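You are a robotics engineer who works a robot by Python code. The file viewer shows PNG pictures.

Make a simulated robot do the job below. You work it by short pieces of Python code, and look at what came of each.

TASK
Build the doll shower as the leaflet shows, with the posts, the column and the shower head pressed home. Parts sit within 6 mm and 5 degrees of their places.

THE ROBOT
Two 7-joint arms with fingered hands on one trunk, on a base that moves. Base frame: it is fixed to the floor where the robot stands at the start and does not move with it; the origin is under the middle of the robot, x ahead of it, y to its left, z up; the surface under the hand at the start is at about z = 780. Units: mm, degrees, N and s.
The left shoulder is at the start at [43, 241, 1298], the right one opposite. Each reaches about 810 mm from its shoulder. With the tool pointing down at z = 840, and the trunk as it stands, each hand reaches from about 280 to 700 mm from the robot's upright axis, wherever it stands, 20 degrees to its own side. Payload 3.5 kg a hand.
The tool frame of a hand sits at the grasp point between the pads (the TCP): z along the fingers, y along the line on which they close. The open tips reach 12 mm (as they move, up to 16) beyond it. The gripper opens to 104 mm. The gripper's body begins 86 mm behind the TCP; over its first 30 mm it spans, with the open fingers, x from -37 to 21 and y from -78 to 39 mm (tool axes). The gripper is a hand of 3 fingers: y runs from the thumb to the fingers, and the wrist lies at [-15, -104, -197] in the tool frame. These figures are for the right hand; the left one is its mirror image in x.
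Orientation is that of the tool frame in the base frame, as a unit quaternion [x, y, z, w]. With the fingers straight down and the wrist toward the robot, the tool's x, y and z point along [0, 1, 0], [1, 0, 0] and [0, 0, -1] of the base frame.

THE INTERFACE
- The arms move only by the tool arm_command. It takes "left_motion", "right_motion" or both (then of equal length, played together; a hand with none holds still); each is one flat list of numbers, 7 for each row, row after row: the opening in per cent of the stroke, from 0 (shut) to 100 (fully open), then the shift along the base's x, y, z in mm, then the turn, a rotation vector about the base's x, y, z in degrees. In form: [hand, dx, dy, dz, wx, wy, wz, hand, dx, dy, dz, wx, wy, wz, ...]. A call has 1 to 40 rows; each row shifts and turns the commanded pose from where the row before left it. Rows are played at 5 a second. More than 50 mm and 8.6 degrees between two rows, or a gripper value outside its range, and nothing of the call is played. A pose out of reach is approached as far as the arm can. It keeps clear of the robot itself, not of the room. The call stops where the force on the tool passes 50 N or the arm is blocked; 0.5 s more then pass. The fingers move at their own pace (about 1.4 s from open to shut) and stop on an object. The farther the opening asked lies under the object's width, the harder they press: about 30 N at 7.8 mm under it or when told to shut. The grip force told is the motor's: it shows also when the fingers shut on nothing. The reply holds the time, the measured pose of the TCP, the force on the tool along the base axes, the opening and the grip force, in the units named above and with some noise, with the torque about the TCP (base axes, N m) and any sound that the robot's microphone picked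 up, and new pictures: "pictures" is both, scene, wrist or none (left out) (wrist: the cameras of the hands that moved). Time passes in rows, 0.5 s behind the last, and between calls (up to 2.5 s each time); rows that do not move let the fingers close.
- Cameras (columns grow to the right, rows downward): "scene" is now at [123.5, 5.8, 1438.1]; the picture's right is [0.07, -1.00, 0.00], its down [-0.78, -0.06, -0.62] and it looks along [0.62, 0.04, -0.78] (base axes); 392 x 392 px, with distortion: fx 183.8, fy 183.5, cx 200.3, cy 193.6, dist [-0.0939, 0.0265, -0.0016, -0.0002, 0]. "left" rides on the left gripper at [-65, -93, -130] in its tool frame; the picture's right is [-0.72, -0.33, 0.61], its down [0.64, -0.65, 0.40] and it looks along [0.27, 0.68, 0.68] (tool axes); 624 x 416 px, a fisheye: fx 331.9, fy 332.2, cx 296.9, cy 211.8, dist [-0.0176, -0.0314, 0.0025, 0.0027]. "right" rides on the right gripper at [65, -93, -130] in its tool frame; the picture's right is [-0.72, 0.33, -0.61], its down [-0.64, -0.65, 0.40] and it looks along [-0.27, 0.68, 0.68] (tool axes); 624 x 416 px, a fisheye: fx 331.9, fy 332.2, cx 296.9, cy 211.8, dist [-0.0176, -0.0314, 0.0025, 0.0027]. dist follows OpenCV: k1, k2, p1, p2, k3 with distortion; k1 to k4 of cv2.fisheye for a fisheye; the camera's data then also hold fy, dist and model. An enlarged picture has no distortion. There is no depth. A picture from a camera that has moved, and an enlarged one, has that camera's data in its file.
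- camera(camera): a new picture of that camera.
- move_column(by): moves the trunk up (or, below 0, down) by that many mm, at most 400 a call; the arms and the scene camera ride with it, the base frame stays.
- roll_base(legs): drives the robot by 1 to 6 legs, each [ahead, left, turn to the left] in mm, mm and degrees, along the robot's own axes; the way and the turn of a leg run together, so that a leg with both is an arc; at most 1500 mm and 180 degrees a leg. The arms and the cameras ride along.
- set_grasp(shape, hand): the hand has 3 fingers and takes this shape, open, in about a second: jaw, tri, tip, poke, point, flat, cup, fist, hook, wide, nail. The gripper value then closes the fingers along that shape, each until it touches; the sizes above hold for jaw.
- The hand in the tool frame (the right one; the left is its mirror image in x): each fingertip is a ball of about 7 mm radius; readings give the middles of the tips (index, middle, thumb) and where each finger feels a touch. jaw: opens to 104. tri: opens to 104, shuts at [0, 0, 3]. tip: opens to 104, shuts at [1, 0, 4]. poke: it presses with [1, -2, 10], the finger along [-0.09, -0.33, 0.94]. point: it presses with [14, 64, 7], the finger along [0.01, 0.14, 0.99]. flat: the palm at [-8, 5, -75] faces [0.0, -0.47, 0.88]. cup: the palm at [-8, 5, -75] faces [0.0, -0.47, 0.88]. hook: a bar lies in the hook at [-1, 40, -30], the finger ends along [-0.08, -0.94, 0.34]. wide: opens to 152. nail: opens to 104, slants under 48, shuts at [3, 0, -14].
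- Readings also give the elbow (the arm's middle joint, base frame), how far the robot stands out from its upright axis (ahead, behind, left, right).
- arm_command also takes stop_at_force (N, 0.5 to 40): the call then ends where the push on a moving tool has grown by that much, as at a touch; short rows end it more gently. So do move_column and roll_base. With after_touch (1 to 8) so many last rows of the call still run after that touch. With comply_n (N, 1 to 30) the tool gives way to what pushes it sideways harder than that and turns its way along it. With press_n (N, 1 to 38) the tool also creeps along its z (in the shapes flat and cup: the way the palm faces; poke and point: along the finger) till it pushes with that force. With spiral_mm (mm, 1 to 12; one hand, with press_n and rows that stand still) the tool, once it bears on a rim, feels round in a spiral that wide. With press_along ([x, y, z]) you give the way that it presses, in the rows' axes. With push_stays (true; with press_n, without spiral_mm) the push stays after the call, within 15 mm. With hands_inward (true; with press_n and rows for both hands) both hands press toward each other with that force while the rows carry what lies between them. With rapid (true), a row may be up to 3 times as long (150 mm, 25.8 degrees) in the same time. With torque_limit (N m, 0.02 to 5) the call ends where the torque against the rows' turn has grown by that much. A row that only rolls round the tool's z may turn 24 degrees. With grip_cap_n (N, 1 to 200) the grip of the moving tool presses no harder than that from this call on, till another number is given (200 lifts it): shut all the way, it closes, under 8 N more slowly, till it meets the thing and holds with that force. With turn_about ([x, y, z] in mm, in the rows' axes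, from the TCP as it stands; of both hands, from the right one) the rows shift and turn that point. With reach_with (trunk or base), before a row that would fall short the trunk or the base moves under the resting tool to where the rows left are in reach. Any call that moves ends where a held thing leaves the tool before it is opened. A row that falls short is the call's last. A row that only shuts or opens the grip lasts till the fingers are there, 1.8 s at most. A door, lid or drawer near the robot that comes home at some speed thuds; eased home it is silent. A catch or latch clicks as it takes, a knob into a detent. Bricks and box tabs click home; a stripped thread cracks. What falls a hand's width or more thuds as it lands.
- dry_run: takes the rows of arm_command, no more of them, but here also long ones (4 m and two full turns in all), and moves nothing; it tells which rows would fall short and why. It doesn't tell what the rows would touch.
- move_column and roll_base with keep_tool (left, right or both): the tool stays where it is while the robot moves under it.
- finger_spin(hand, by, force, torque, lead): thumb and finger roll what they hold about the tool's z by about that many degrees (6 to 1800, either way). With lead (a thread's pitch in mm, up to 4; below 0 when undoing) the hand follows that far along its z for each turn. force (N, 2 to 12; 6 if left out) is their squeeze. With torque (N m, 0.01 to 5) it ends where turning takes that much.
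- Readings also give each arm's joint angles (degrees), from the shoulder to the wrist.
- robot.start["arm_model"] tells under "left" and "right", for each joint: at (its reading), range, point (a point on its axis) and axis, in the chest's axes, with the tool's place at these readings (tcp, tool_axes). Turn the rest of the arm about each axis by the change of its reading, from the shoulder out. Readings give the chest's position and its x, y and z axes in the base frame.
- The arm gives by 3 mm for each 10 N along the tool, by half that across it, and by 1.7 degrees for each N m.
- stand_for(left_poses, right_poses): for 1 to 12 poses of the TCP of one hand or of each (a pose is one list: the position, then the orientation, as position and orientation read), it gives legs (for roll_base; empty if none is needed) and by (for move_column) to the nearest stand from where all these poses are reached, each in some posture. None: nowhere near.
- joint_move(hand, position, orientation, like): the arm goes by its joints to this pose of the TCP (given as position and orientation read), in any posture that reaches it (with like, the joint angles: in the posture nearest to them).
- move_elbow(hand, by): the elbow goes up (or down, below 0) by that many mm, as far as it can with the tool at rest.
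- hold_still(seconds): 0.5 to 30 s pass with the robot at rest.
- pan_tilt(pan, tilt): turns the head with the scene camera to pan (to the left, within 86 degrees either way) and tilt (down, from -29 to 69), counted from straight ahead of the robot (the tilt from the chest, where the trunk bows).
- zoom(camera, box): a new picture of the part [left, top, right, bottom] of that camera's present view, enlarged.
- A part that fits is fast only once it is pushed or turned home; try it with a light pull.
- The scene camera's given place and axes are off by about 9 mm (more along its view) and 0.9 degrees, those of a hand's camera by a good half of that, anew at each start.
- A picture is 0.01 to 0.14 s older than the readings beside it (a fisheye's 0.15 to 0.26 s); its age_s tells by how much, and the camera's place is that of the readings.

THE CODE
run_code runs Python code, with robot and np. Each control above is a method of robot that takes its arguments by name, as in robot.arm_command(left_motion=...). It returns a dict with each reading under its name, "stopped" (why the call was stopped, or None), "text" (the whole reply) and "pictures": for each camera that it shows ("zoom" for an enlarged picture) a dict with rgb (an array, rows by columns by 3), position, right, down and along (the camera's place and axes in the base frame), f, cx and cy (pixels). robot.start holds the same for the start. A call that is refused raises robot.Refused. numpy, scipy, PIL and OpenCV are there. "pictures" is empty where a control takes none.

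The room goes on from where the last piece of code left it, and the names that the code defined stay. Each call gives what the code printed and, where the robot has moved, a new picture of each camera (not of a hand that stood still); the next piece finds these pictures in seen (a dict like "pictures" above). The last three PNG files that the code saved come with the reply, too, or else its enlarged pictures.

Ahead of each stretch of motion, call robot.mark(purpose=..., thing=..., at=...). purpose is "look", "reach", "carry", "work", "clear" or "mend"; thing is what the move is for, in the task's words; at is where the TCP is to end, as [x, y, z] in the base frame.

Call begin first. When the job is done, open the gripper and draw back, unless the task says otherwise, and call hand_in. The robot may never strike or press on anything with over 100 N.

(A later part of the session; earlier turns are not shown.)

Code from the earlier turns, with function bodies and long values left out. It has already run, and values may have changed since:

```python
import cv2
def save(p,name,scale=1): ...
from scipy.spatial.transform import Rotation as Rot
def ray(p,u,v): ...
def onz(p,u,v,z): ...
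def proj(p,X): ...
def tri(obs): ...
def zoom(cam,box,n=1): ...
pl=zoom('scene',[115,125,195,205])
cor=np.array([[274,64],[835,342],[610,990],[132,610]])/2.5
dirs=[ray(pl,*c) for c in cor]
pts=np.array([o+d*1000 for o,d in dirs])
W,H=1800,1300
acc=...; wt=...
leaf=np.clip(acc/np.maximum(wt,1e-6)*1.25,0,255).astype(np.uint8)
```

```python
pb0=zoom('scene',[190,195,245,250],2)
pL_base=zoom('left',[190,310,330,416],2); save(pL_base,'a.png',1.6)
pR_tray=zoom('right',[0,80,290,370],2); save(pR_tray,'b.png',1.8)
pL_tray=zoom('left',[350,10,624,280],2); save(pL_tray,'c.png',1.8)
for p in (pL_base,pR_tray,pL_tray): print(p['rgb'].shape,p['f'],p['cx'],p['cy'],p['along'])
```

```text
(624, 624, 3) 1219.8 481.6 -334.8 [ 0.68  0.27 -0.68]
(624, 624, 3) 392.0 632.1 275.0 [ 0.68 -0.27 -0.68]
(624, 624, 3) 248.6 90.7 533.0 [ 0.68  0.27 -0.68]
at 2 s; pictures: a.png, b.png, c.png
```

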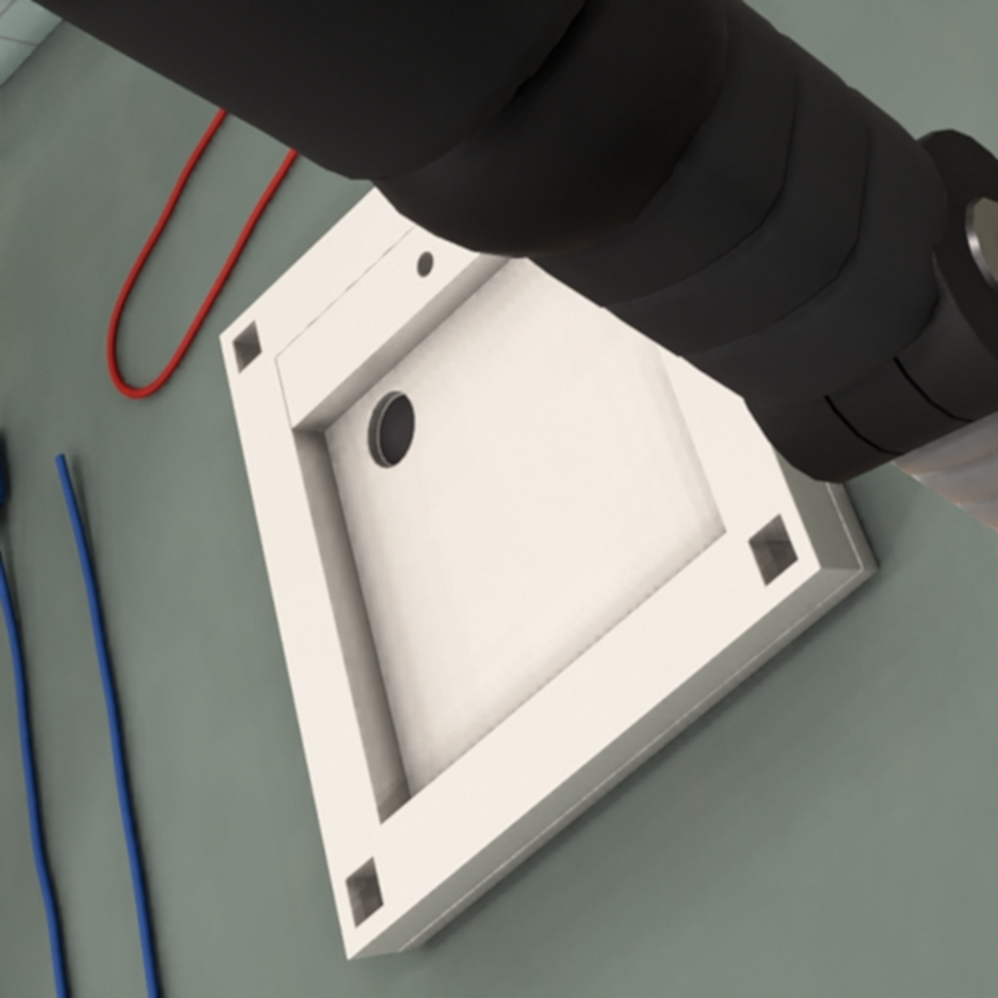

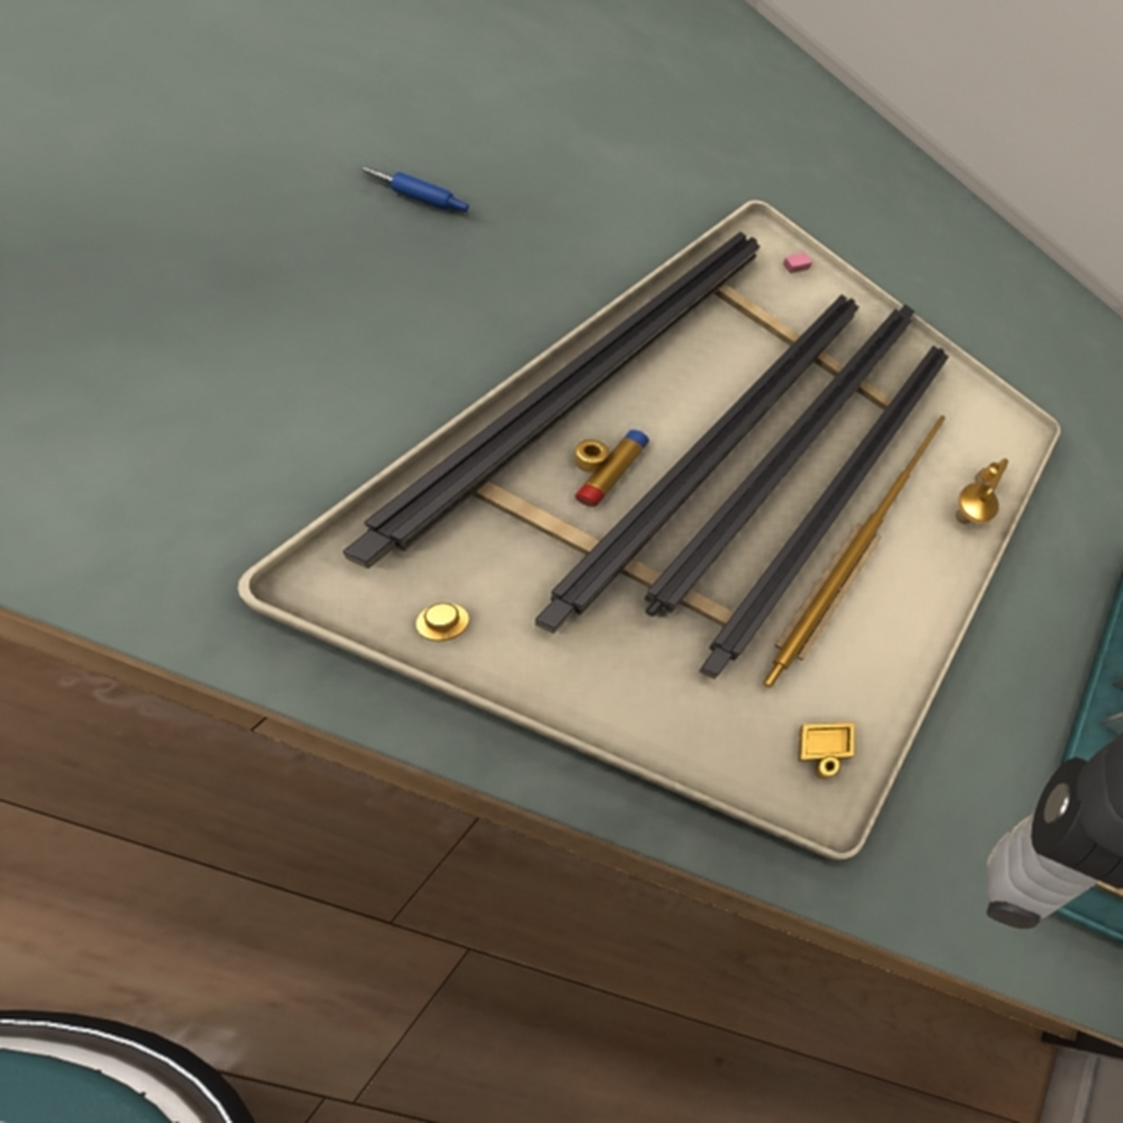

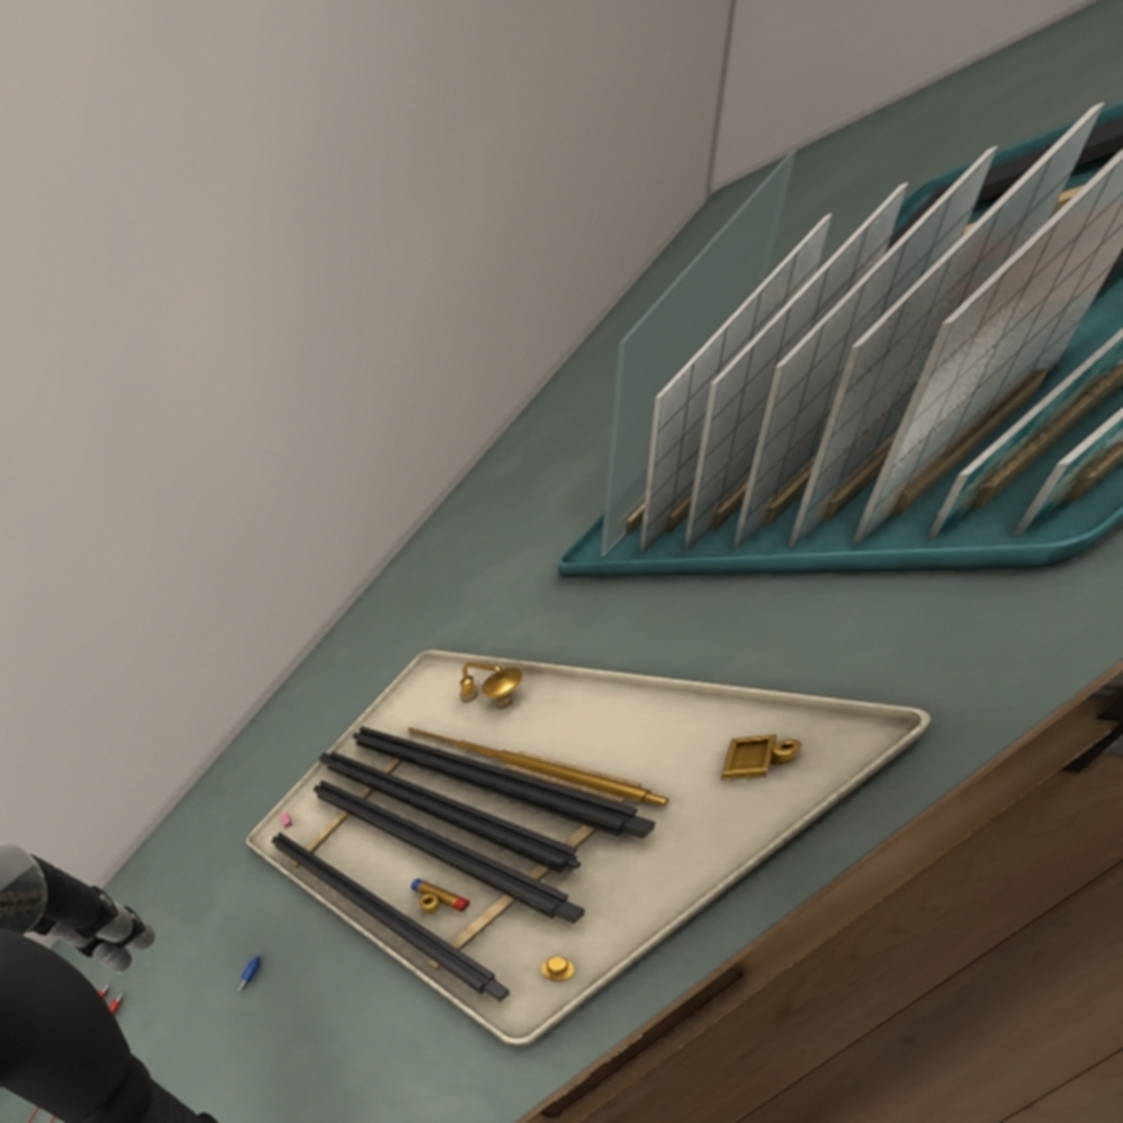

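```python
from PIL import ImageDraw
def cam(c): return robot.camera(camera=c)['pictures'][c]
def virt(p,X,rad,N=800,up=(0,0,1)):
    X=np.array(X,float);o=np.array(p['position'],float);a=X-o;D=np.linalg.norm(a);a/=D
    r=np.cross(a,up);r/=np.linalg.norm(r);d=np.cross(a,r);f=N/2*D/rad
    v=dict(position=o,right=r,down=d,along=a,f=f,cx=(N-1)/2,cy=(N-1)/2)
    uu,vv=np.meshgrid(np.arange(N),np.arange(N))
    P=o+(a+((uu-v['cx'])/f)[...,None]*r+((vv-v['cy'])/f)[...,None]*d)*D
    if 'rgb' in p:
        q=proj(p,P.reshape(-1,3)).reshape(N,N,2).astype(np.float32)
        v['rgb']=cv2.remap(p['rgb'],q[...,0],q[...,1],cv2.INTER_CUBIC)
    v['P']=P[[0,0,-1,-1,0,N//2,N//2,-1],[0,-1,0,-1,N//2,0,-1,N//2]]
    return v
def look(c,X,rad,n=2,N=800,up=(0,0,1),p0=None,k=0.85):
    p0=p0 or cam(c)
    v=virt({a:b for a,b in p0.items() if a!='rgb'},X,rad*k,8,up)
    q=proj(p0,v['P']);lo=q.min(0);hi=q.max(0);ce=(lo+hi)/2;h=(hi-lo).max()/2*1.15
    Hh,Ww=p0['rgb'].shape[:2]
    box=[max(0,ce[0]-h),max(0,ce[1]-h),min(Ww,ce[0]+h),min(Hh,ce[1]+h)]
    z=zoom(c,box,n)
    v=virt(z,X,rad,N,up); v['src']=z; v['cam']=c
    return v
def gam(im,g=0.6): return (255*(im/255.)**g).astype(np.uint8)
def sheet(ps,name,cols=3,g=1,size=None):
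    ims=[gam(p['rgb'] if isinstance(p,dict) else p,g) for p in ps]
    if size: ims=[cv2.resize(i,(size,size),interpolation=cv2.INTER_AREA) for i in ims]
    while len(ims)%cols: ims.append(np.zeros_like(ims[0]))
    save(np.vstack([np.hstack(ims[i:i+cols]) for i in range(0,len(ims),cols)]),name)
P={}
for nm,(u,v) in dict(plug=(442,620),mixer=(608,465),soap=(797,262),head=(982,495),dish=(828,747),colb=(770,684),colt=(941,417),p1b=(356,556),p1t=(750,240),p2b=(547,622),p2t=(848,300),p3n=(655,608),p3f=(905,310),p4b=(710,668),p4t=(940,350)).items():
    P[nm]=onz(pR_tray,u/1.8,v/1.8,790); print(nm,P[nm])
for u,v in [(220,335),(348,960),(820,570),(247,347),(365,892),(772,550),(425,263)]: print(onz(pL_base,u/1.6,v/1.6,798))
cR=cam('right');cL=cam('left')
V={}
for nm in ['plug','mixer','soap','head','dish']:
    V[nm,'r']=look('right',P[nm],32,N=500,p0=cR); V[nm,'l']=look('left',P[nm],32,N=500,p0=cL)
sheet([V[n,c] for c in 'rl' for n in ['plug','mixer','soap']],'a.png',3,.8)
sheet([V[n,c] for c in 'rl' for n in ['head','dish']],'b.png',2,.8)
```

```text
plug [479.28 -48.01 790.  ]
mixer [585.59 -36.69 790.  ]
soap [797.07  -0.76 790.  ]
head [ 738.47 -218.89  790.  ]
dish [ 524.75 -233.34  790.  ]
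colb [ 535.97 -184.53  790.  ]
colt [ 772.21 -155.94  790.  ]
p1b [483.32  -3.49 790.  ]
p1t [783.27  29.57 790.  ]
p2b [501.98 -79.27 790.  ]
p2t [801.8 -44.4 790. ]
p3n [ 535.82 -110.43  790.  ]
p3f [834.81 -77.35 790.  ]
p4b [ 525.61 -153.59  790.  ]
p4t [ 826.88 -119.19  790.  ]
[638.68 513.47 798.  ]
[476.03 499.93 798.  ]
[489.53 338.83 798.  ]
[629.4  503.14 798.  ]
[486.58 490.89 798.  ]
[498.8  349.33 798.  ]
[614.26 430.35 798.  ]
at 2 s; pictures: a.png, b.png
```

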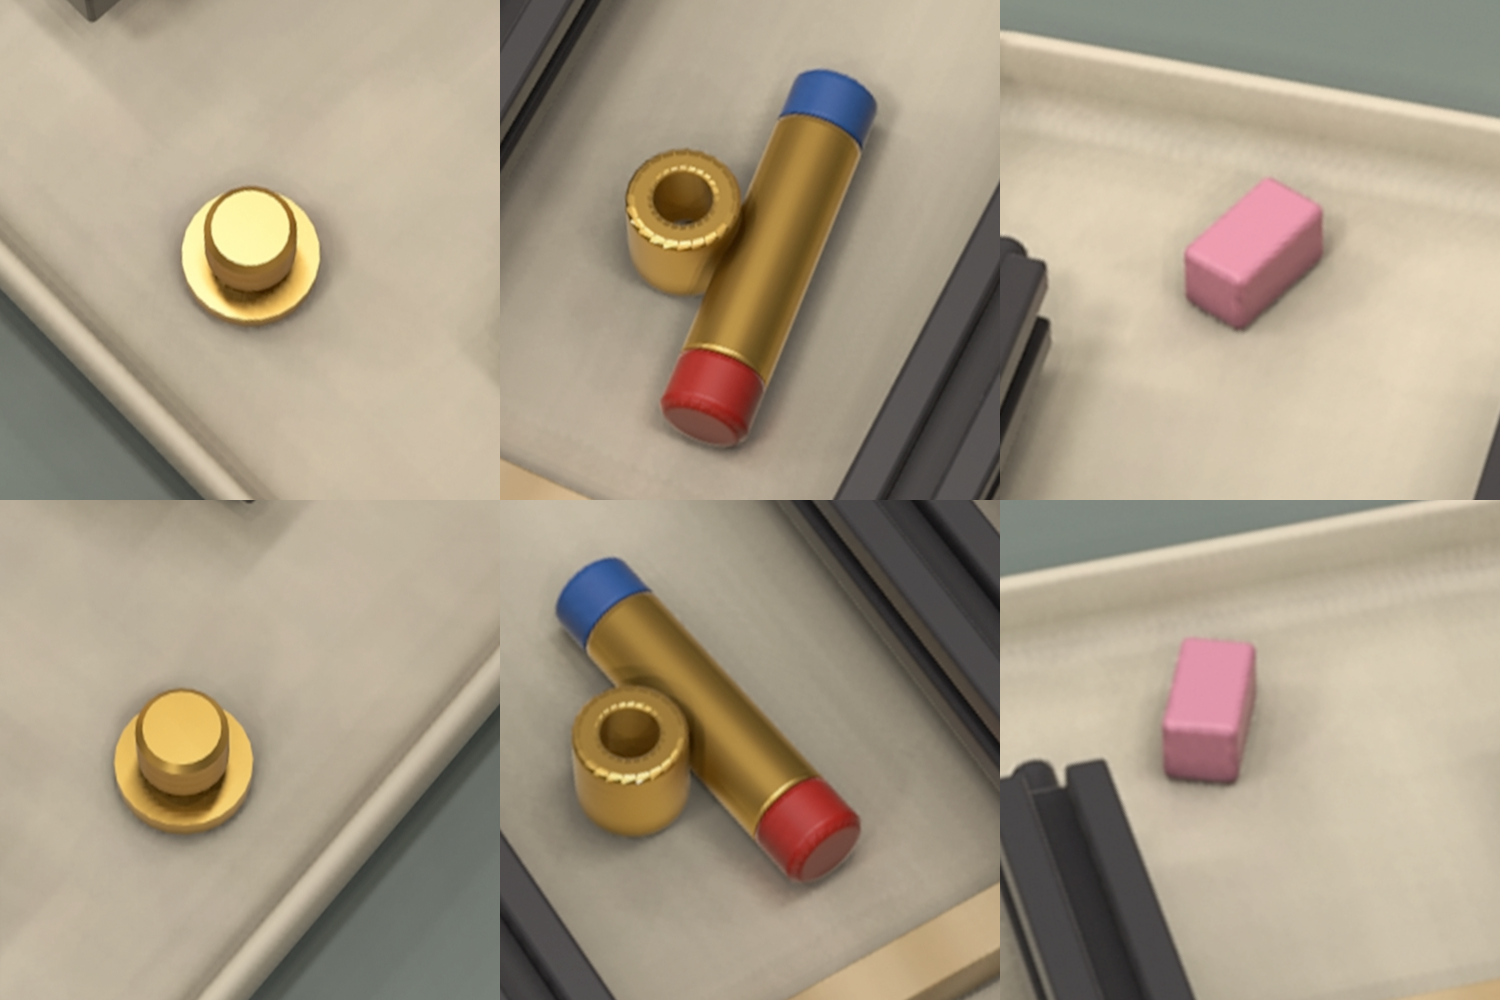

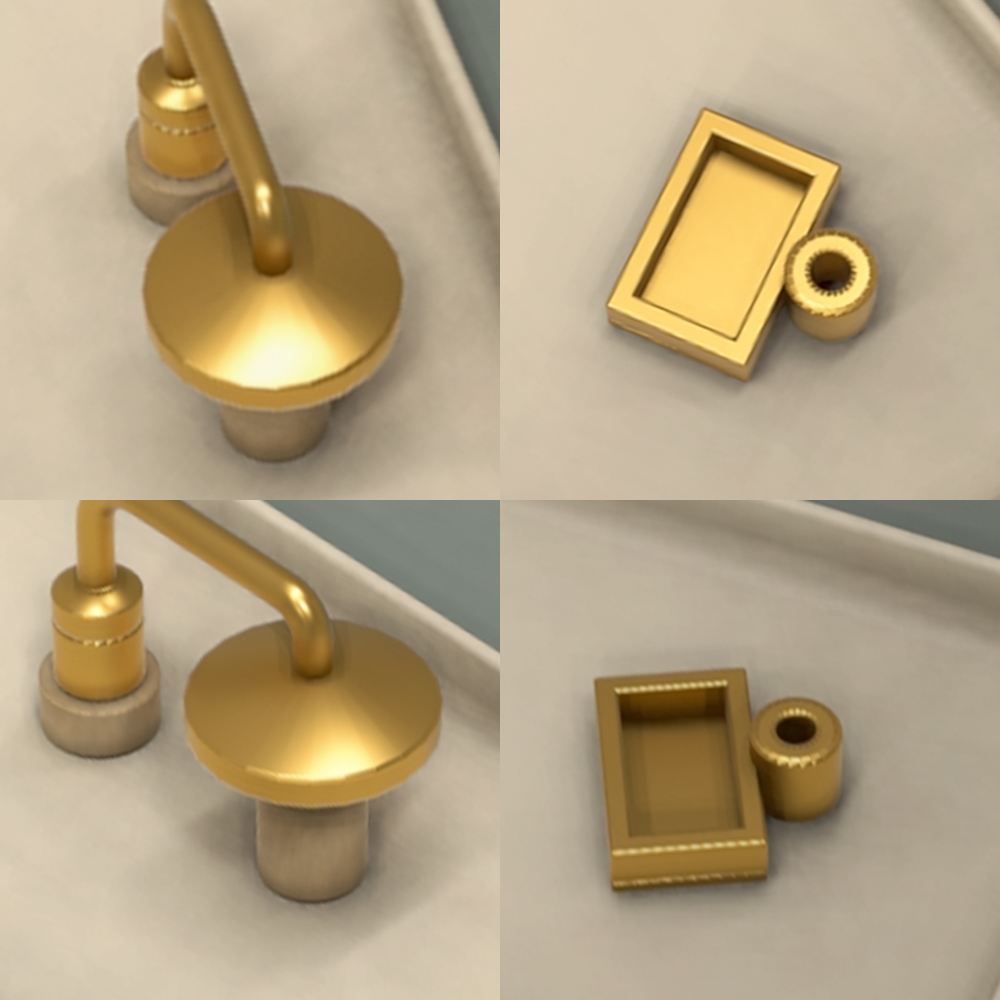

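```python
for nm in ['p1b','p2b','p3n','p4b','p1t','p2t','p3f','p4t','colb','colt']:
    X=P[nm]+np.array([8 if P[nm][0]<600 else -8,0,0])
    V[nm,'r']=look('right',X,24,N=400,p0=cR); V[nm,'l']=look('left',X,24,N=400,p0=cL)
sheet([V[n,c] for c in 'rl' for n in ['p1b','p2b','p3n','p4b']],'a.png',4,.55)
sheet([V[n,c] for c in 'rl' for n in ['p1t','p2t','p3f','p4t']],'b.png',4,.55)
V['col','r']=look('right',(P['colb']+P['colt'])/2,125,N=900,p0=cR);V['col','l']=look('left',(P['colb']+P['colt'])/2,125,N=900,p0=cL)
sheet([V['col','r'],V['col','l']],'c.png',2,.8)
```

```text
at 2 s; pictures: a.png, b.png, c.png
```

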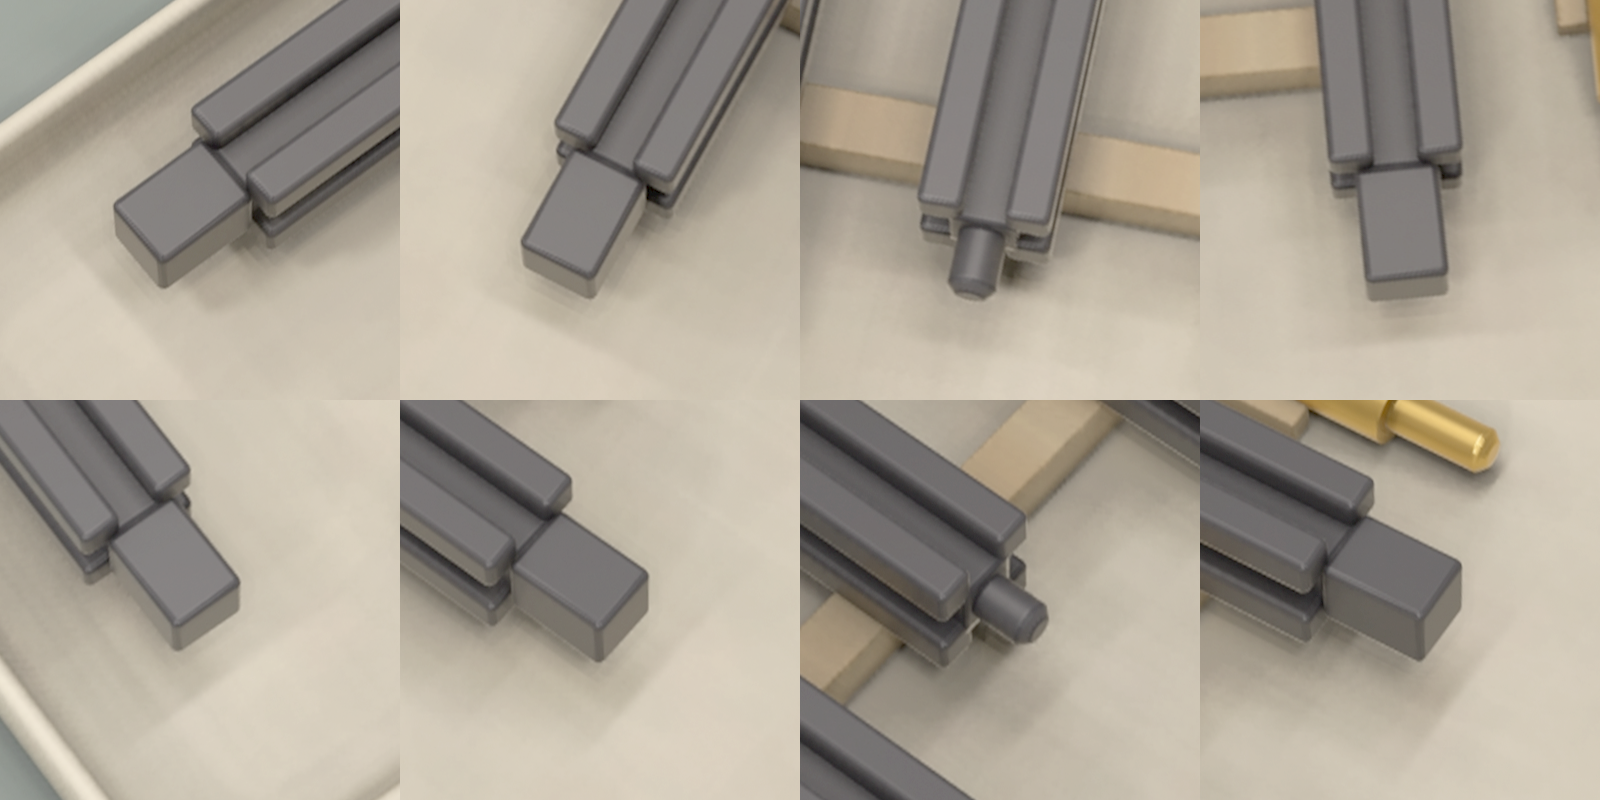

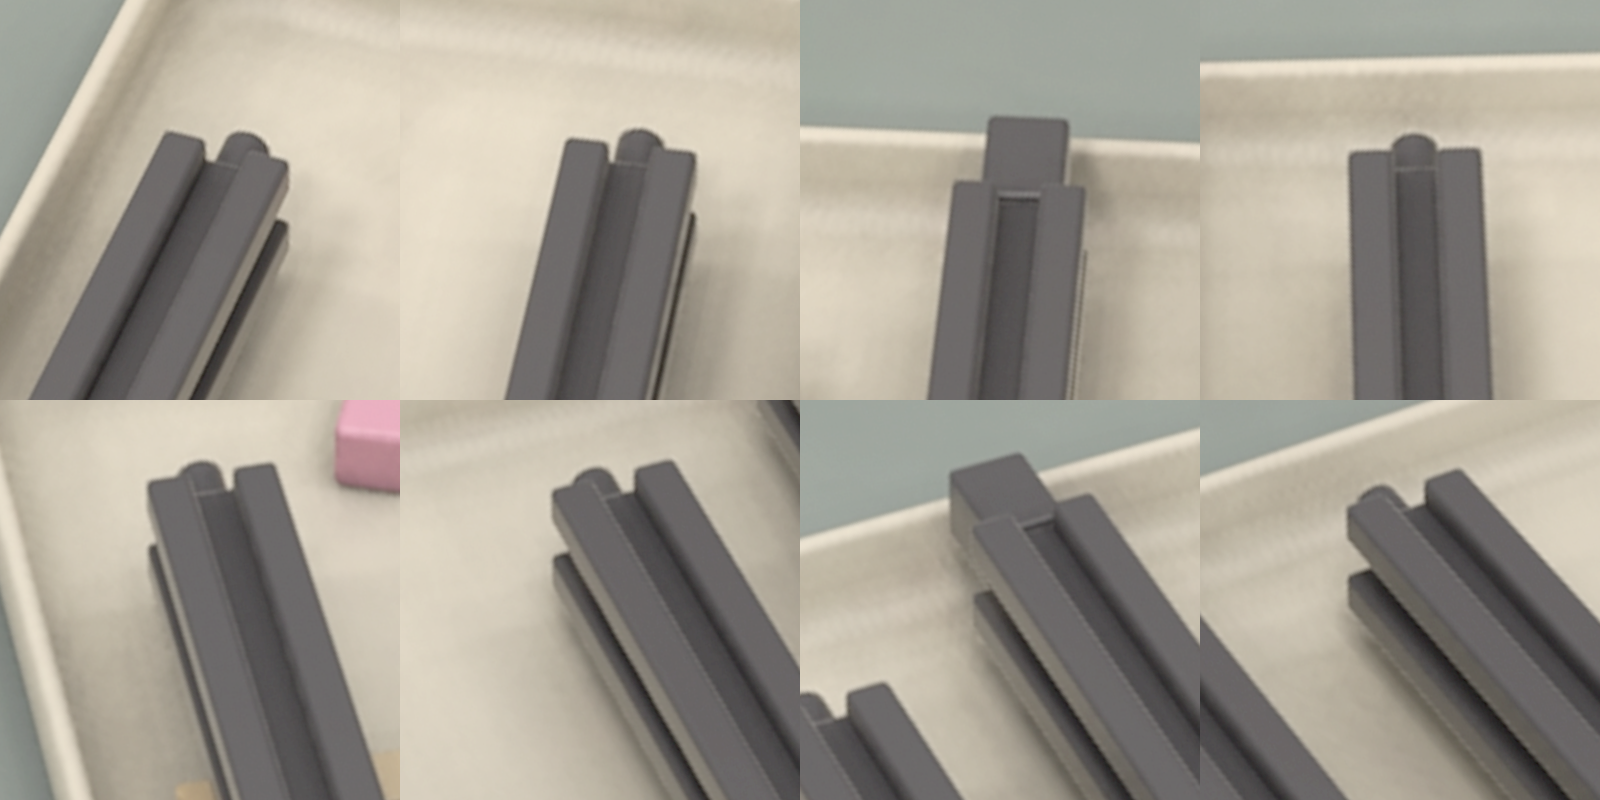

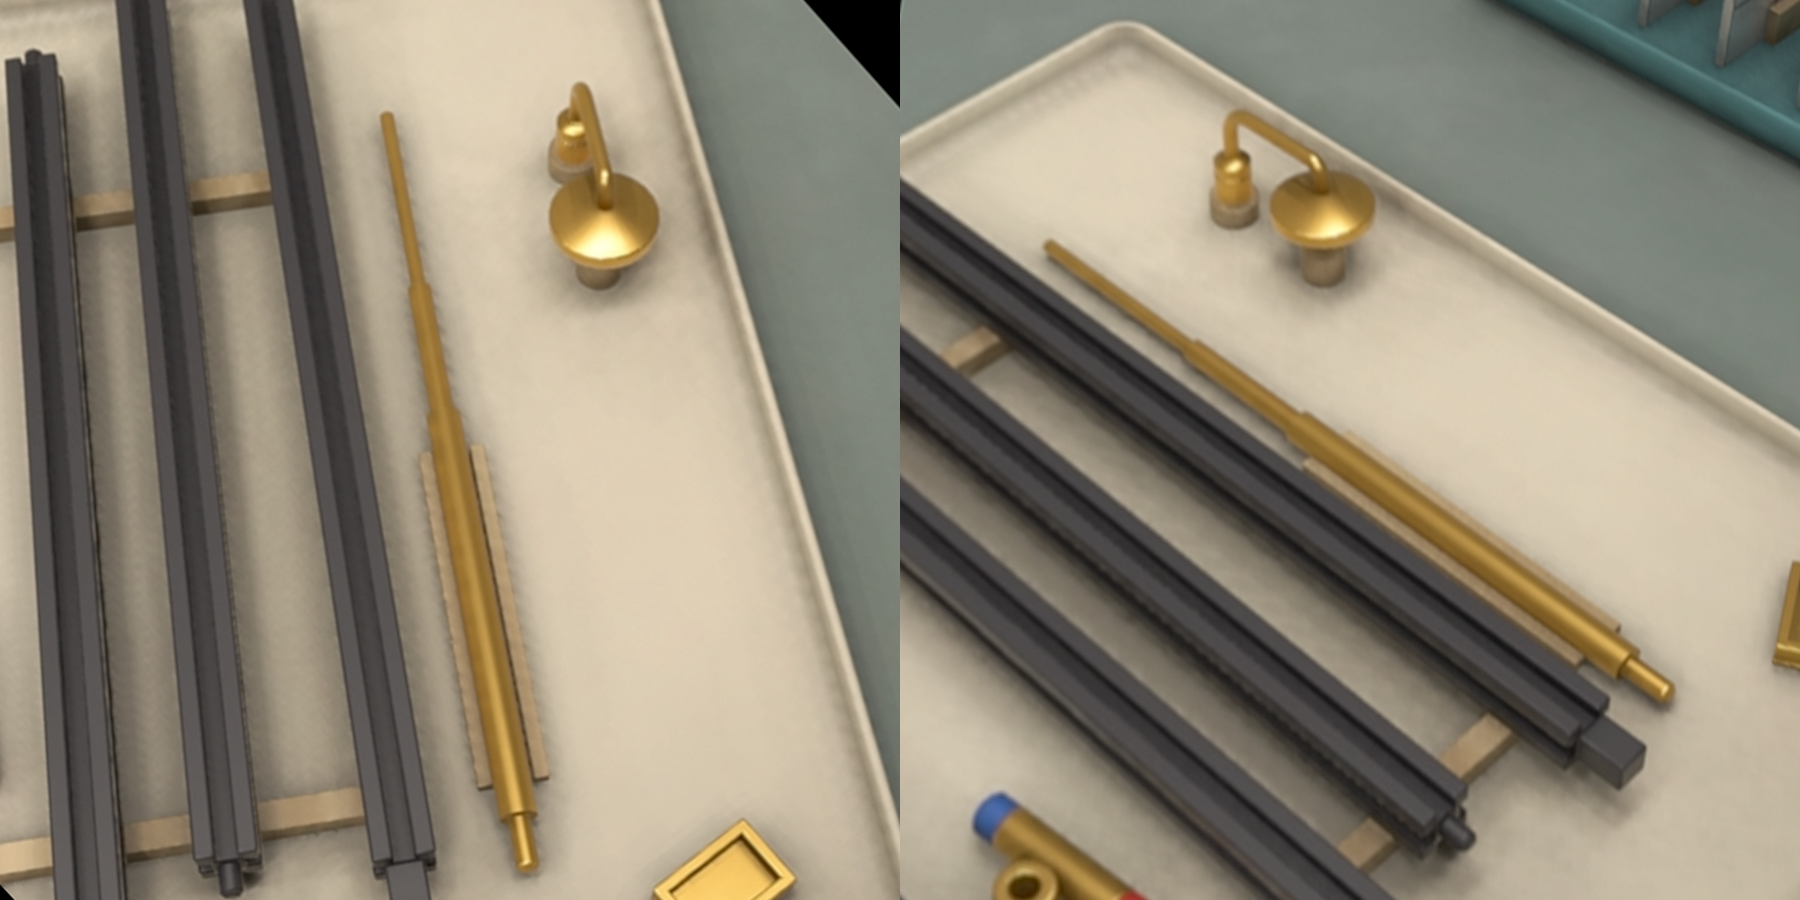

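```python
robot.mark(purpose='look',thing='wall panels, duckboard and top frame',at=[490.4,-223.5,1115.3])
r=robot.pan_tilt(pan=-25,tilt=48)
cS=r['pictures']['scene']
V['rack','s']=look('scene',[620,-520,810],230,N=1100,p0=cS)
V['rack','r']=look('right',[620,-520,810],230,N=1100,p0=cR)
save(V['rack','s'],'a.png');save(V['rack','r'],'b.png')
V['tray','s']=look('scene',[650,-110,790],200,N=1100,p0=cS);save(V['tray','s'],'c.png')
```

```text
at 3 s; pictures: scene, a.png, b.png, c.png
```

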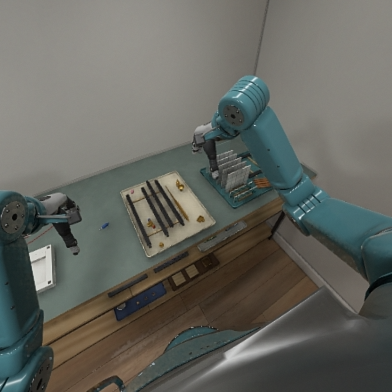

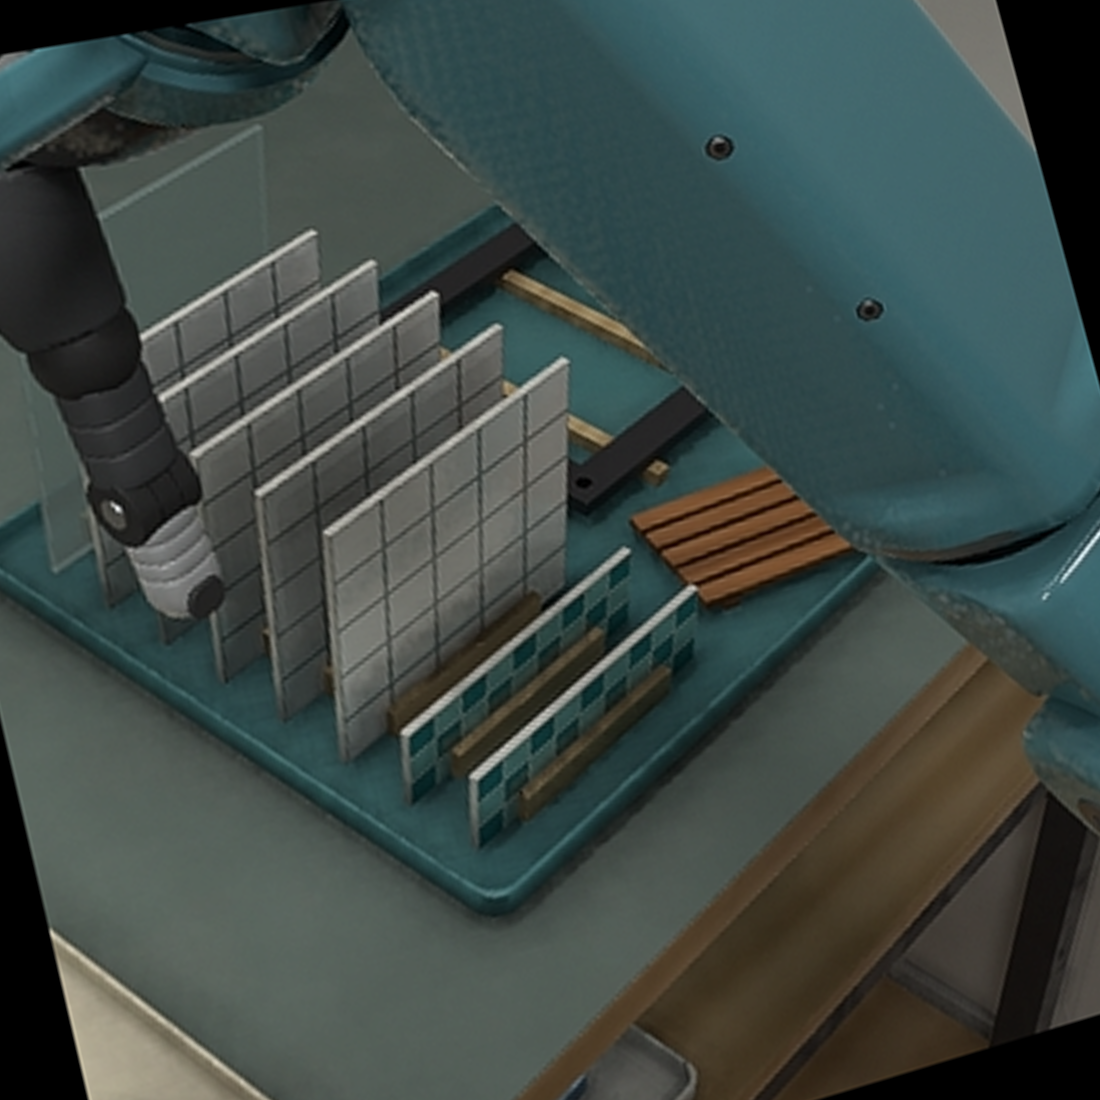

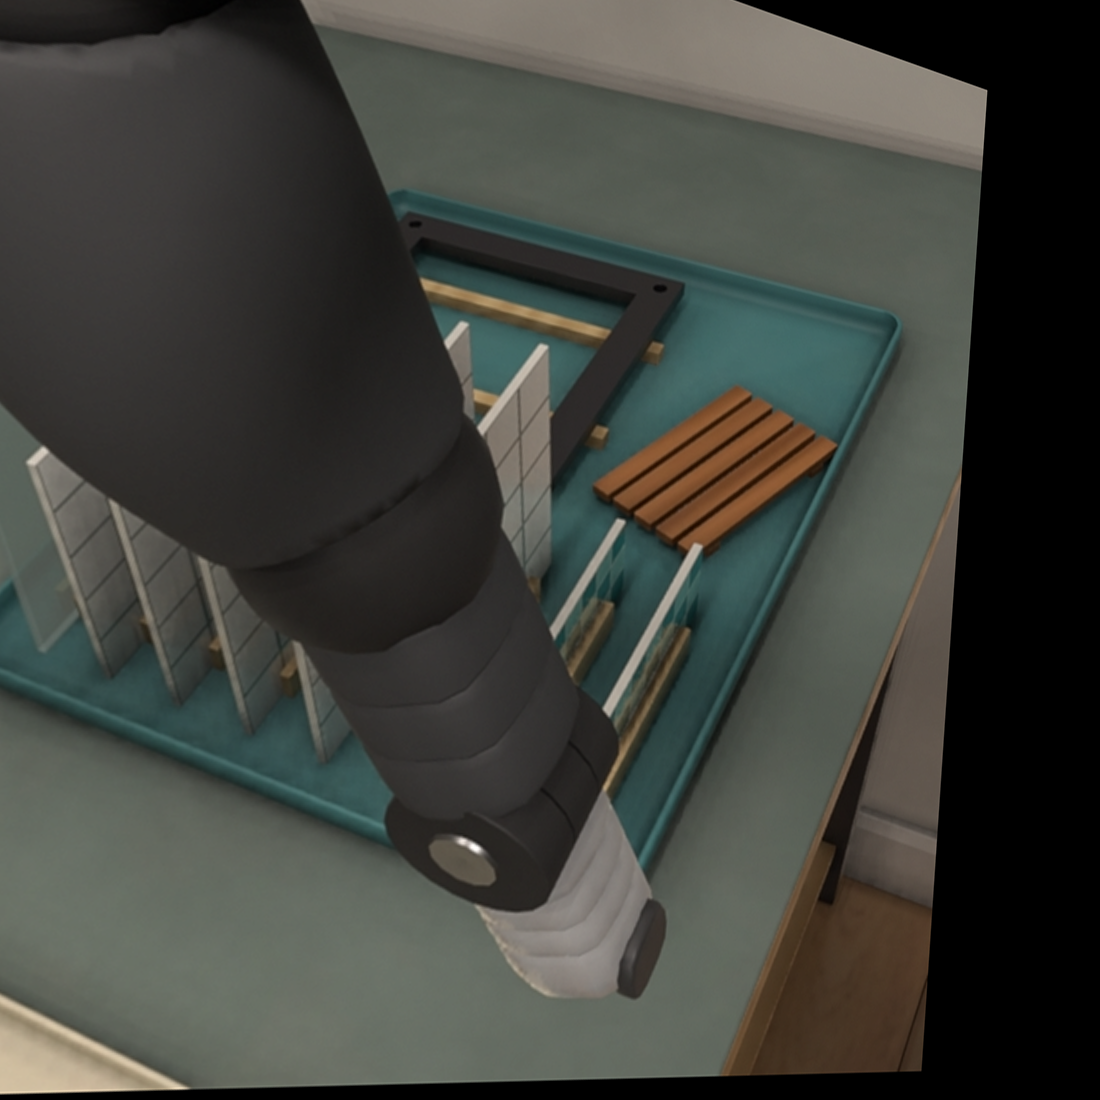

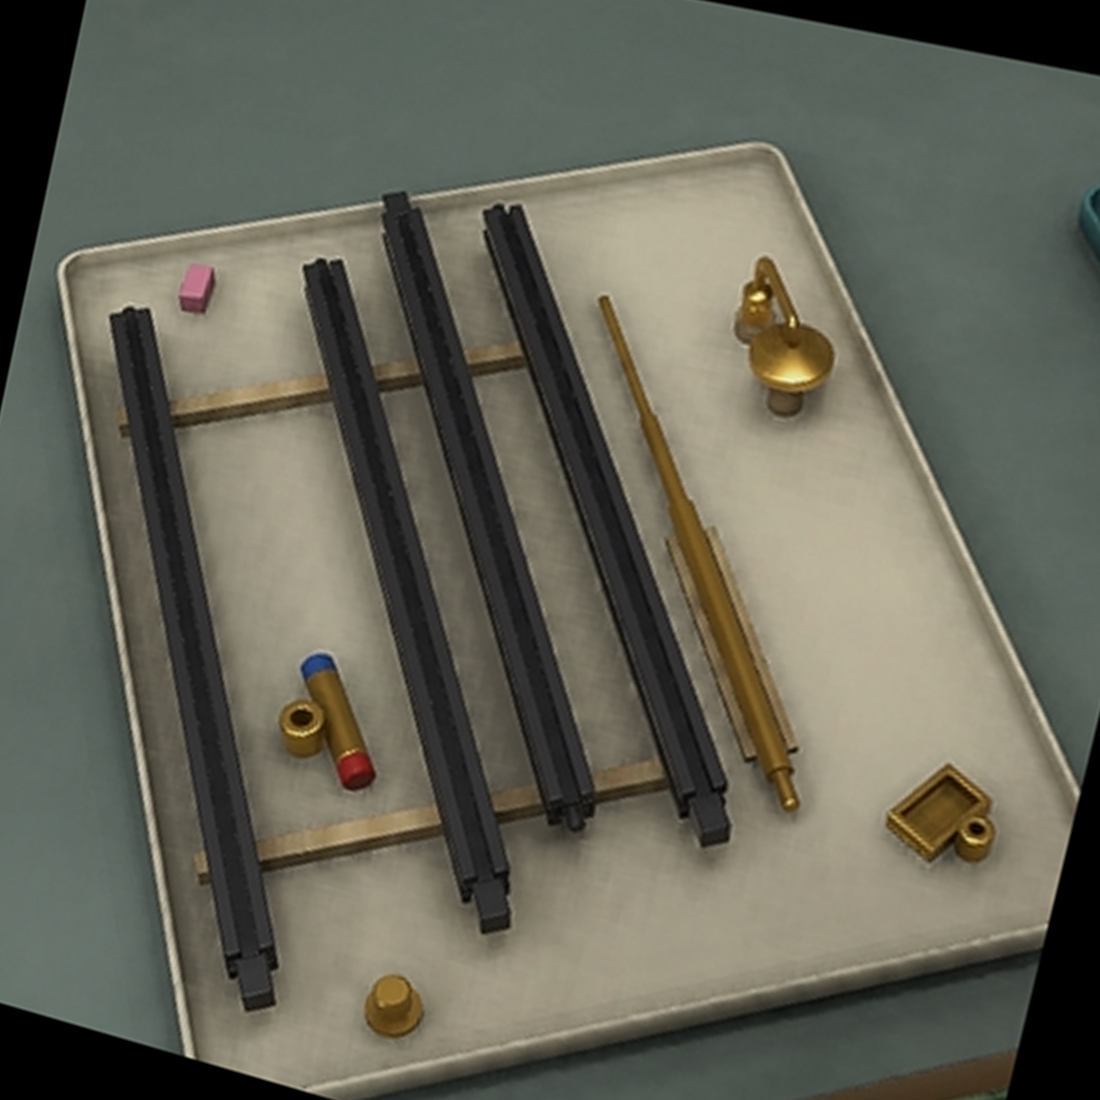

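```python
def T2(nm,a,b,pa=None,pb=None):
    X,e=tri([(V[nm,'r'],*a),(V[nm,'l'],*b)]); print(nm,X,np.round(e,2)); return X
T2('plug',(251,229),(182,229))
T2('mixer',(183,196),(129,232))
T2('mixer',(205,422),(327,346))
T2('soap',(254,230),(210,183))
T2('dish',(330,268),(296,228))
for a,b in [((203,107),(246,168)),((108,309),(95,180)),((247,365),(111,342)),((340,165),(268,338))]:
    pass
T2('dish',(203,107),(95,180));T2('dish',(108,309),(111,342));T2('dish',(247,365),(268,338));T2('dish',(340,165),(246,168))
T2('head',(272,262),(312,166))
T2('p1b',(115,205),(175,222));T2('p1b',(163,260),(239,181))
T2('p2b',(122,240),(201,222));T2('p2b',(194,270),(248,174))
T2('p4b',(165,277),(223,213));T2('p4b',(247,272),(261,164))
T2('p3n',(171,291),(236,227))
T2('p1t',(166,132),(148,81));T2('p1t',(288,161),(275,64))
T2('p2t',(166,140),(152,90));T2('p2t',(295,153),(273,61))
T2('p3f',(189,118),(150,71));T2('p3f',(268,121),(223,53))
T2('p4t',(149,154),(148,106));T2('p4t',(281,149),(262,70))
T2('col',(527,866),(766,691));T2('col',(387,116),(148,245));T2('col',(420,287),(292,349));T2('col',(444,414),(400,425));T2('col',(518,813),(727,662))
for a,b in [((569,361),(544,346)),((502,326),(464,324)),((628,549),(621,521)),((696,587),(699,546)),((631,521),(594,487)),((706,602),(706,547))]:
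    print(tri([(V['rack','s'],*a),(V['rack','r'],*b)]))
for a in [(594,487),(741,386),(837,446),(706,547),(660,288),(415,224)]: print(onz(V['rack','r'],*a,793))
for a in [(479,848),(410,803),(345,762),(283,720),(223,681),(165,641),(109,606),(54,573)]: print(onz(V['rack','s'],*a,783))
```

```text
plug [484.45 -44.77 789.09] [3.24 3.24]
mixer [590.57 -24.28 790.87] [3.32 3.32]
mixer [568.6  -41.81 782.39] [3.47 3.47]
soap [804.53   1.64 790.73] [3.67 3.67]
dish [ 519.82 -240.83  788.31] [2.02 2.02]
dish [ 548.58 -238.81  784.17] [2.11 2.11]
dish [ 530.8  -213.51  787.5 ] [2.89 2.89]
dish [ 515.34 -225.49  784.78] [2.32 2.32]
dish [ 532.23 -250.05  784.3 ] [1.96 1.96]
head [ 721.58 -217.62  813.11] [2.36 2.36]
p1b [484.97   0.71 795.  ] [3.65 3.65]
p1b [485.89  -8.37 795.05] [3.36 3.36]
p2b [501.92 -74.94 797.24] [3.02 3.02]
p2b [503.55 -83.92 795.7 ] [2.52 2.52]
p4b [ 524.03 -149.24  798.34] [2.48 2.48]
p4b [ 525.55 -158.83  796.26] [2.58 2.58]
p3n [ 534.06 -110.09  792.09] [2.82 2.82]
p1t [776.04  34.23 804.31] [3.76 3.76]
p1t [777.77  19.05 804.33] [3.46 3.46]
p2t [793.36 -40.08 804.66] [3.4 3.4]
p2t [795.37 -55.35 804.4 ] [3.12 3.12]
p3f [832.21 -74.54 802.59] [3.26 3.26]
p3f [833.27 -83.95 802.48] [3.07 3.07]
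p4t [ 815.29 -112.88  805.45] [3.06 3.06]
p4t [ 817.72 -128.32  804.77] [2.75 2.75]
col [ 540.24 -182.99  782.48] [2.81 2.81]
col [ 780.43 -156.33  785.72] [2.89 2.89]
col [ 716.13 -163.86  784.23] [2.71 2.71]
col [ 671.64 -168.83  784.41] [2.43 2.43]
col [ 553.58 -181.81  782.53] [2.3 2.3]
(array([ 643.08, -553.7 ,  881.64]), [2.6416293654125442, 2.641629365412566])
(array([ 678.95, -549.48,  881.82]), [2.1621450305812475, 2.1621450305812258])
(array([ 603.97, -551.92,  804.28]), [2.8488673887199076, 2.8488673887200124])
(array([ 568.74, -556.67,  803.24]), [3.0849495630227377, 3.0849495630226498])
(array([ 639.52, -591.09,  774.45]), [3.7019236480043705, 3.7019236480040862])
(array([ 568.73, -564.4 ,  792.61]), [5.428087599856808, 5.428087599856989])
[ 632.29 -578.6   793.  ]
[ 607.53 -678.41  793.  ]
[ 549.71 -662.17  793.  ]
[ 571.47 -571.14  793.  ]
[ 680.12 -729.3   793.  ]
[ 825.25 -711.24  793.  ]
[ 538.53 -404.12  783.  ]
[ 573.78 -400.19  783.  ]
[ 607.7  -395.88  783.  ]
[ 642.46 -392.61  783.  ]
[ 676.63 -388.76  783.  ]
[ 711.95 -385.72  783.  ]
[ 745.49 -381.36  783.  ]
[ 778.82 -376.44  783.  ]
at 3 s; pictures: none, as the robot has not moved
```

```python
from scipy.optimize import least_squares
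from scipy.spatial.transform import Slerp
AM=robot.start['arm_model']
def fk(h,q,allp=False):
    m=AM[h];R=np.eye(3);t=np.zeros(3);pts=[]
    for i in range(7):
        p=np.array(m['point'][i]);a=np.array(m['axis'][i]);a=a/np.linalg.norm(a)
        pts.append(R@p+t)
        Ri=cv2.Rodrigues(a*np.radians(q[i]-m['at'][i]))[0]
        t=R@(p-Ri@p)+t;R=R@Ri
    tc=R@np.array(m['tcp'])+t;Rt=R@np.array(m['tool_axes']).T
    return (tc,Rt,np.array(pts)) if allp else (tc,Rt)
def Rz(a): return Rot.from_euler('z',a,degrees=True).as_matrix()
def Ry(a): return Rot.from_euler('y',a,degrees=True).as_matrix()
def Rx(a): return Rot.from_euler('x',a,degrees=True).as_matrix()
R0=np.array([[0,1,0],[1,0,0],[0,0,-1.]]).T
def down(yaw): return Rz(yaw)@R0
def rv(R): return np.degrees(Rot.from_matrix(R).as_rotvec())
def chest_at(x,y,hd,dz=0):
    return np.array([x,y,0])+Rz(hd)@np.array([21.5,0,1299+dz]),Rz(hd)@np.array(robot.start['chest axes']).T
def iks(h,p,R,ch,n=36):
    # closed-form sweep over the elbow's swivel, polished numerically; returns solutions sorted by limit margin
    c,Rc=ch;pc=Rc.T@(np.array(p)-c);Rr=Rc.T@R;rg=np.array(AM[h]['range']);out=[]
    rs=np.random.RandomState(0)
    for k in range(n):
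        q0=rg[:,0]+(rg[:,1]-rg[:,0])*rs.uniform(.15,.85,7)
        def f(q):
            t,Rt=fk(h,q);u=(q-rg.mean(1))/((rg[:,1]-rg[:,0])/2)
            return np.r_[t-pc,3*rv(Rt@Rr.T),1.0*u**5]
        s=least_squares(f,q0,bounds=(rg[:,0],rg[:,1]),max_nfev=40)
        if np.linalg.norm(s.fun[:6])<1.0:
            mg=np.min(np.minimum(s.x-rg[:,0],rg[:,1]-s.x))
            if not any(np.abs(s.x-o[1]).max()<15 for o in out): out.append((mg,s.x,Rc@fk(h,s.x,True)[2][3]+c))
    return sorted(out,key=lambda o:-o[0])
ST=dict(robot.start)
def upd(r):
    global ST
    ST={k:v for k,v in r.items() if k!='pictures'}; return r
def pose(h): return np.array(ST[h+'_position'],float),Rot.from_quat(ST[h+'_orientation']).as_matrix()
def quat(R): return [float(x) for x in Rot.from_matrix(R).as_quat()]
def rep(h=None):
    for k in ([h] if h else ['left','right']):
        p,R=pose(k)
        print(k,p,'z',R[:,2],'y',R[:,1],'w',ST[k+'_grip_width'],'gf',ST[k+'_finger_force'],'F',ST[k+'_wrist_force'],'M',ST[k+'_moment'],'q',ST[k+'_joint angles'],'el',ST[k+'_elbow'])
    print('base',ST['robot x, y, heading'],'chest',ST['chest position'],'stopped',ST['stopped'])
    ex=[l for l in ST['text'].split('\n') if not any(l.startswith(s) for s in ('clock','left_pos','left_ori','left_wrist','left_mom','left_grip','left_finger_f','left_shape','left_joint','left_elbow','right_pos','right_ori','right_wrist','right_mom','right_grip','right_finger_f','right_shape','right_joint','right_elbow','trunk travel','robot x','stands out','chest','head pan')) and not (h and l.startswith('left_fingertips' if h=='right' else 'right_fingertips'))]
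    print('\n'.join(ex))
for h in ('left','right'):
    t,R,pts=fk(h,AM[h]['at'],True);print(t,np.linalg.norm(pts[3]-pts[1]),np.linalg.norm(pts[5]-pts[3]),R.T@(pts[5]-t))
import time;t0=time.time()
for o in iks('right',[590,-625,795],down(-14),chest_at(0,0,0,-150),8): print(o)
print(time.time()-t0)
print(robot.stand_for(right_poses=[[590,-625,795]+quat(down(-14))])['text'])
```

```text
[ 442.3  140.2 -203.9] 302.9503919786208 279.89737404984703 [  15.04 -104.38 -197.32]
[ 477.2 -222.7 -152.2] 302.9815175881196 279.871649153679 [ -15.11 -104.48 -197.23]
2.0124082565307617
legs: [[75.0, -75.0, 0.0]]
by: -200.0
at 3 s; pictures: scene
```

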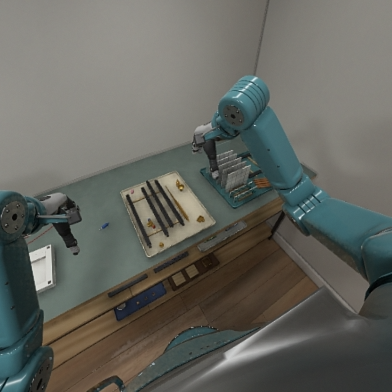

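```python
def axes_at(h,q):
    m=AM[h];R=np.eye(3);ax=[]
    for i in range(7):
        a=np.array(m['axis'][i]);a=a/np.linalg.norm(a);ax.append(R@a)
        R=R@cv2.Rodrigues(a*np.radians(q[i]-m['at'][i]))[0]
    return np.array(ax)
for h in ('left','right'):
    t,R,pts=fk(h,np.zeros(7),True);print(h,t);print(R);print(pts);print(axes_at(h,np.zeros(7)))
import scipy;print(scipy.__version__)
d=robot.dry_run(right_motion=[50,100,-400,-100,0,0,-14, 50,0,0,-220,0,0,0]);print(d['text'])
```

```text
left [ -15.37  225.52 -800.39]
[[-0.   0.8 -0.6]
 [ 1.   0.  -0. ]
 [ 0.  -0.6 -0.8]]
[[  20.    173.5     0.  ]
 [  20.    240.5     0.  ]
 [  20.03  240.49  -90.52]
 [  48.76  240.5  -301.58]
 [  20.01  240.51 -390.63]
 [  20.01  240.54 -580.  ]
 [  20.01  240.54 -635.02]]
[[ 0. -1.  0.]
 [ 1.  0.  0.]
 [ 0. -0.  1.]
 [-0. -1. -0.]
 [ 0. -0.  1.]
 [ 0. -1. -0.]
 [-0. -0.  1.]]
right [ -15.23 -225.45 -800.39]
[[-0.   0.8 -0.6]
 [ 1.   0.  -0. ]
 [ 0.  -0.6 -0.8]]
[[  20.   -173.5     0.  ]
 [  20.   -240.5     0.  ]
 [  19.97 -240.56  -90.47]
 [  48.75 -240.53 -301.62]
 [  20.05 -240.56 -390.67]
 [  20.03 -240.57 -580.01]
 [  20.02 -240.56 -635.03]]
[[ 0. -1.  0.]
 [-1.  0.  0.]
 [-0. -0. -1.]
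 [ 0. -1. -0.]
 [ 0. -0. -1.]
 [ 0. -1. -0.]
 [ 0.  0. -1.]]
1.16.1
right hand would fall short: row 2 (row 2: the arm is stretched; short by 209.0 mm and 0.0 degrees; the last pose is in reach with the trunk moved by -250.0 mm; with reach_with the robot looks for a place from which the rows are in reach)
right fingertips at the last pose, as now bent (base frame): [[647.0, -631.0, 793.0], [644.0, -648.0, 792.0], [532.0, -608.0, 794.0]]
at 3 s; pictures: scene
```

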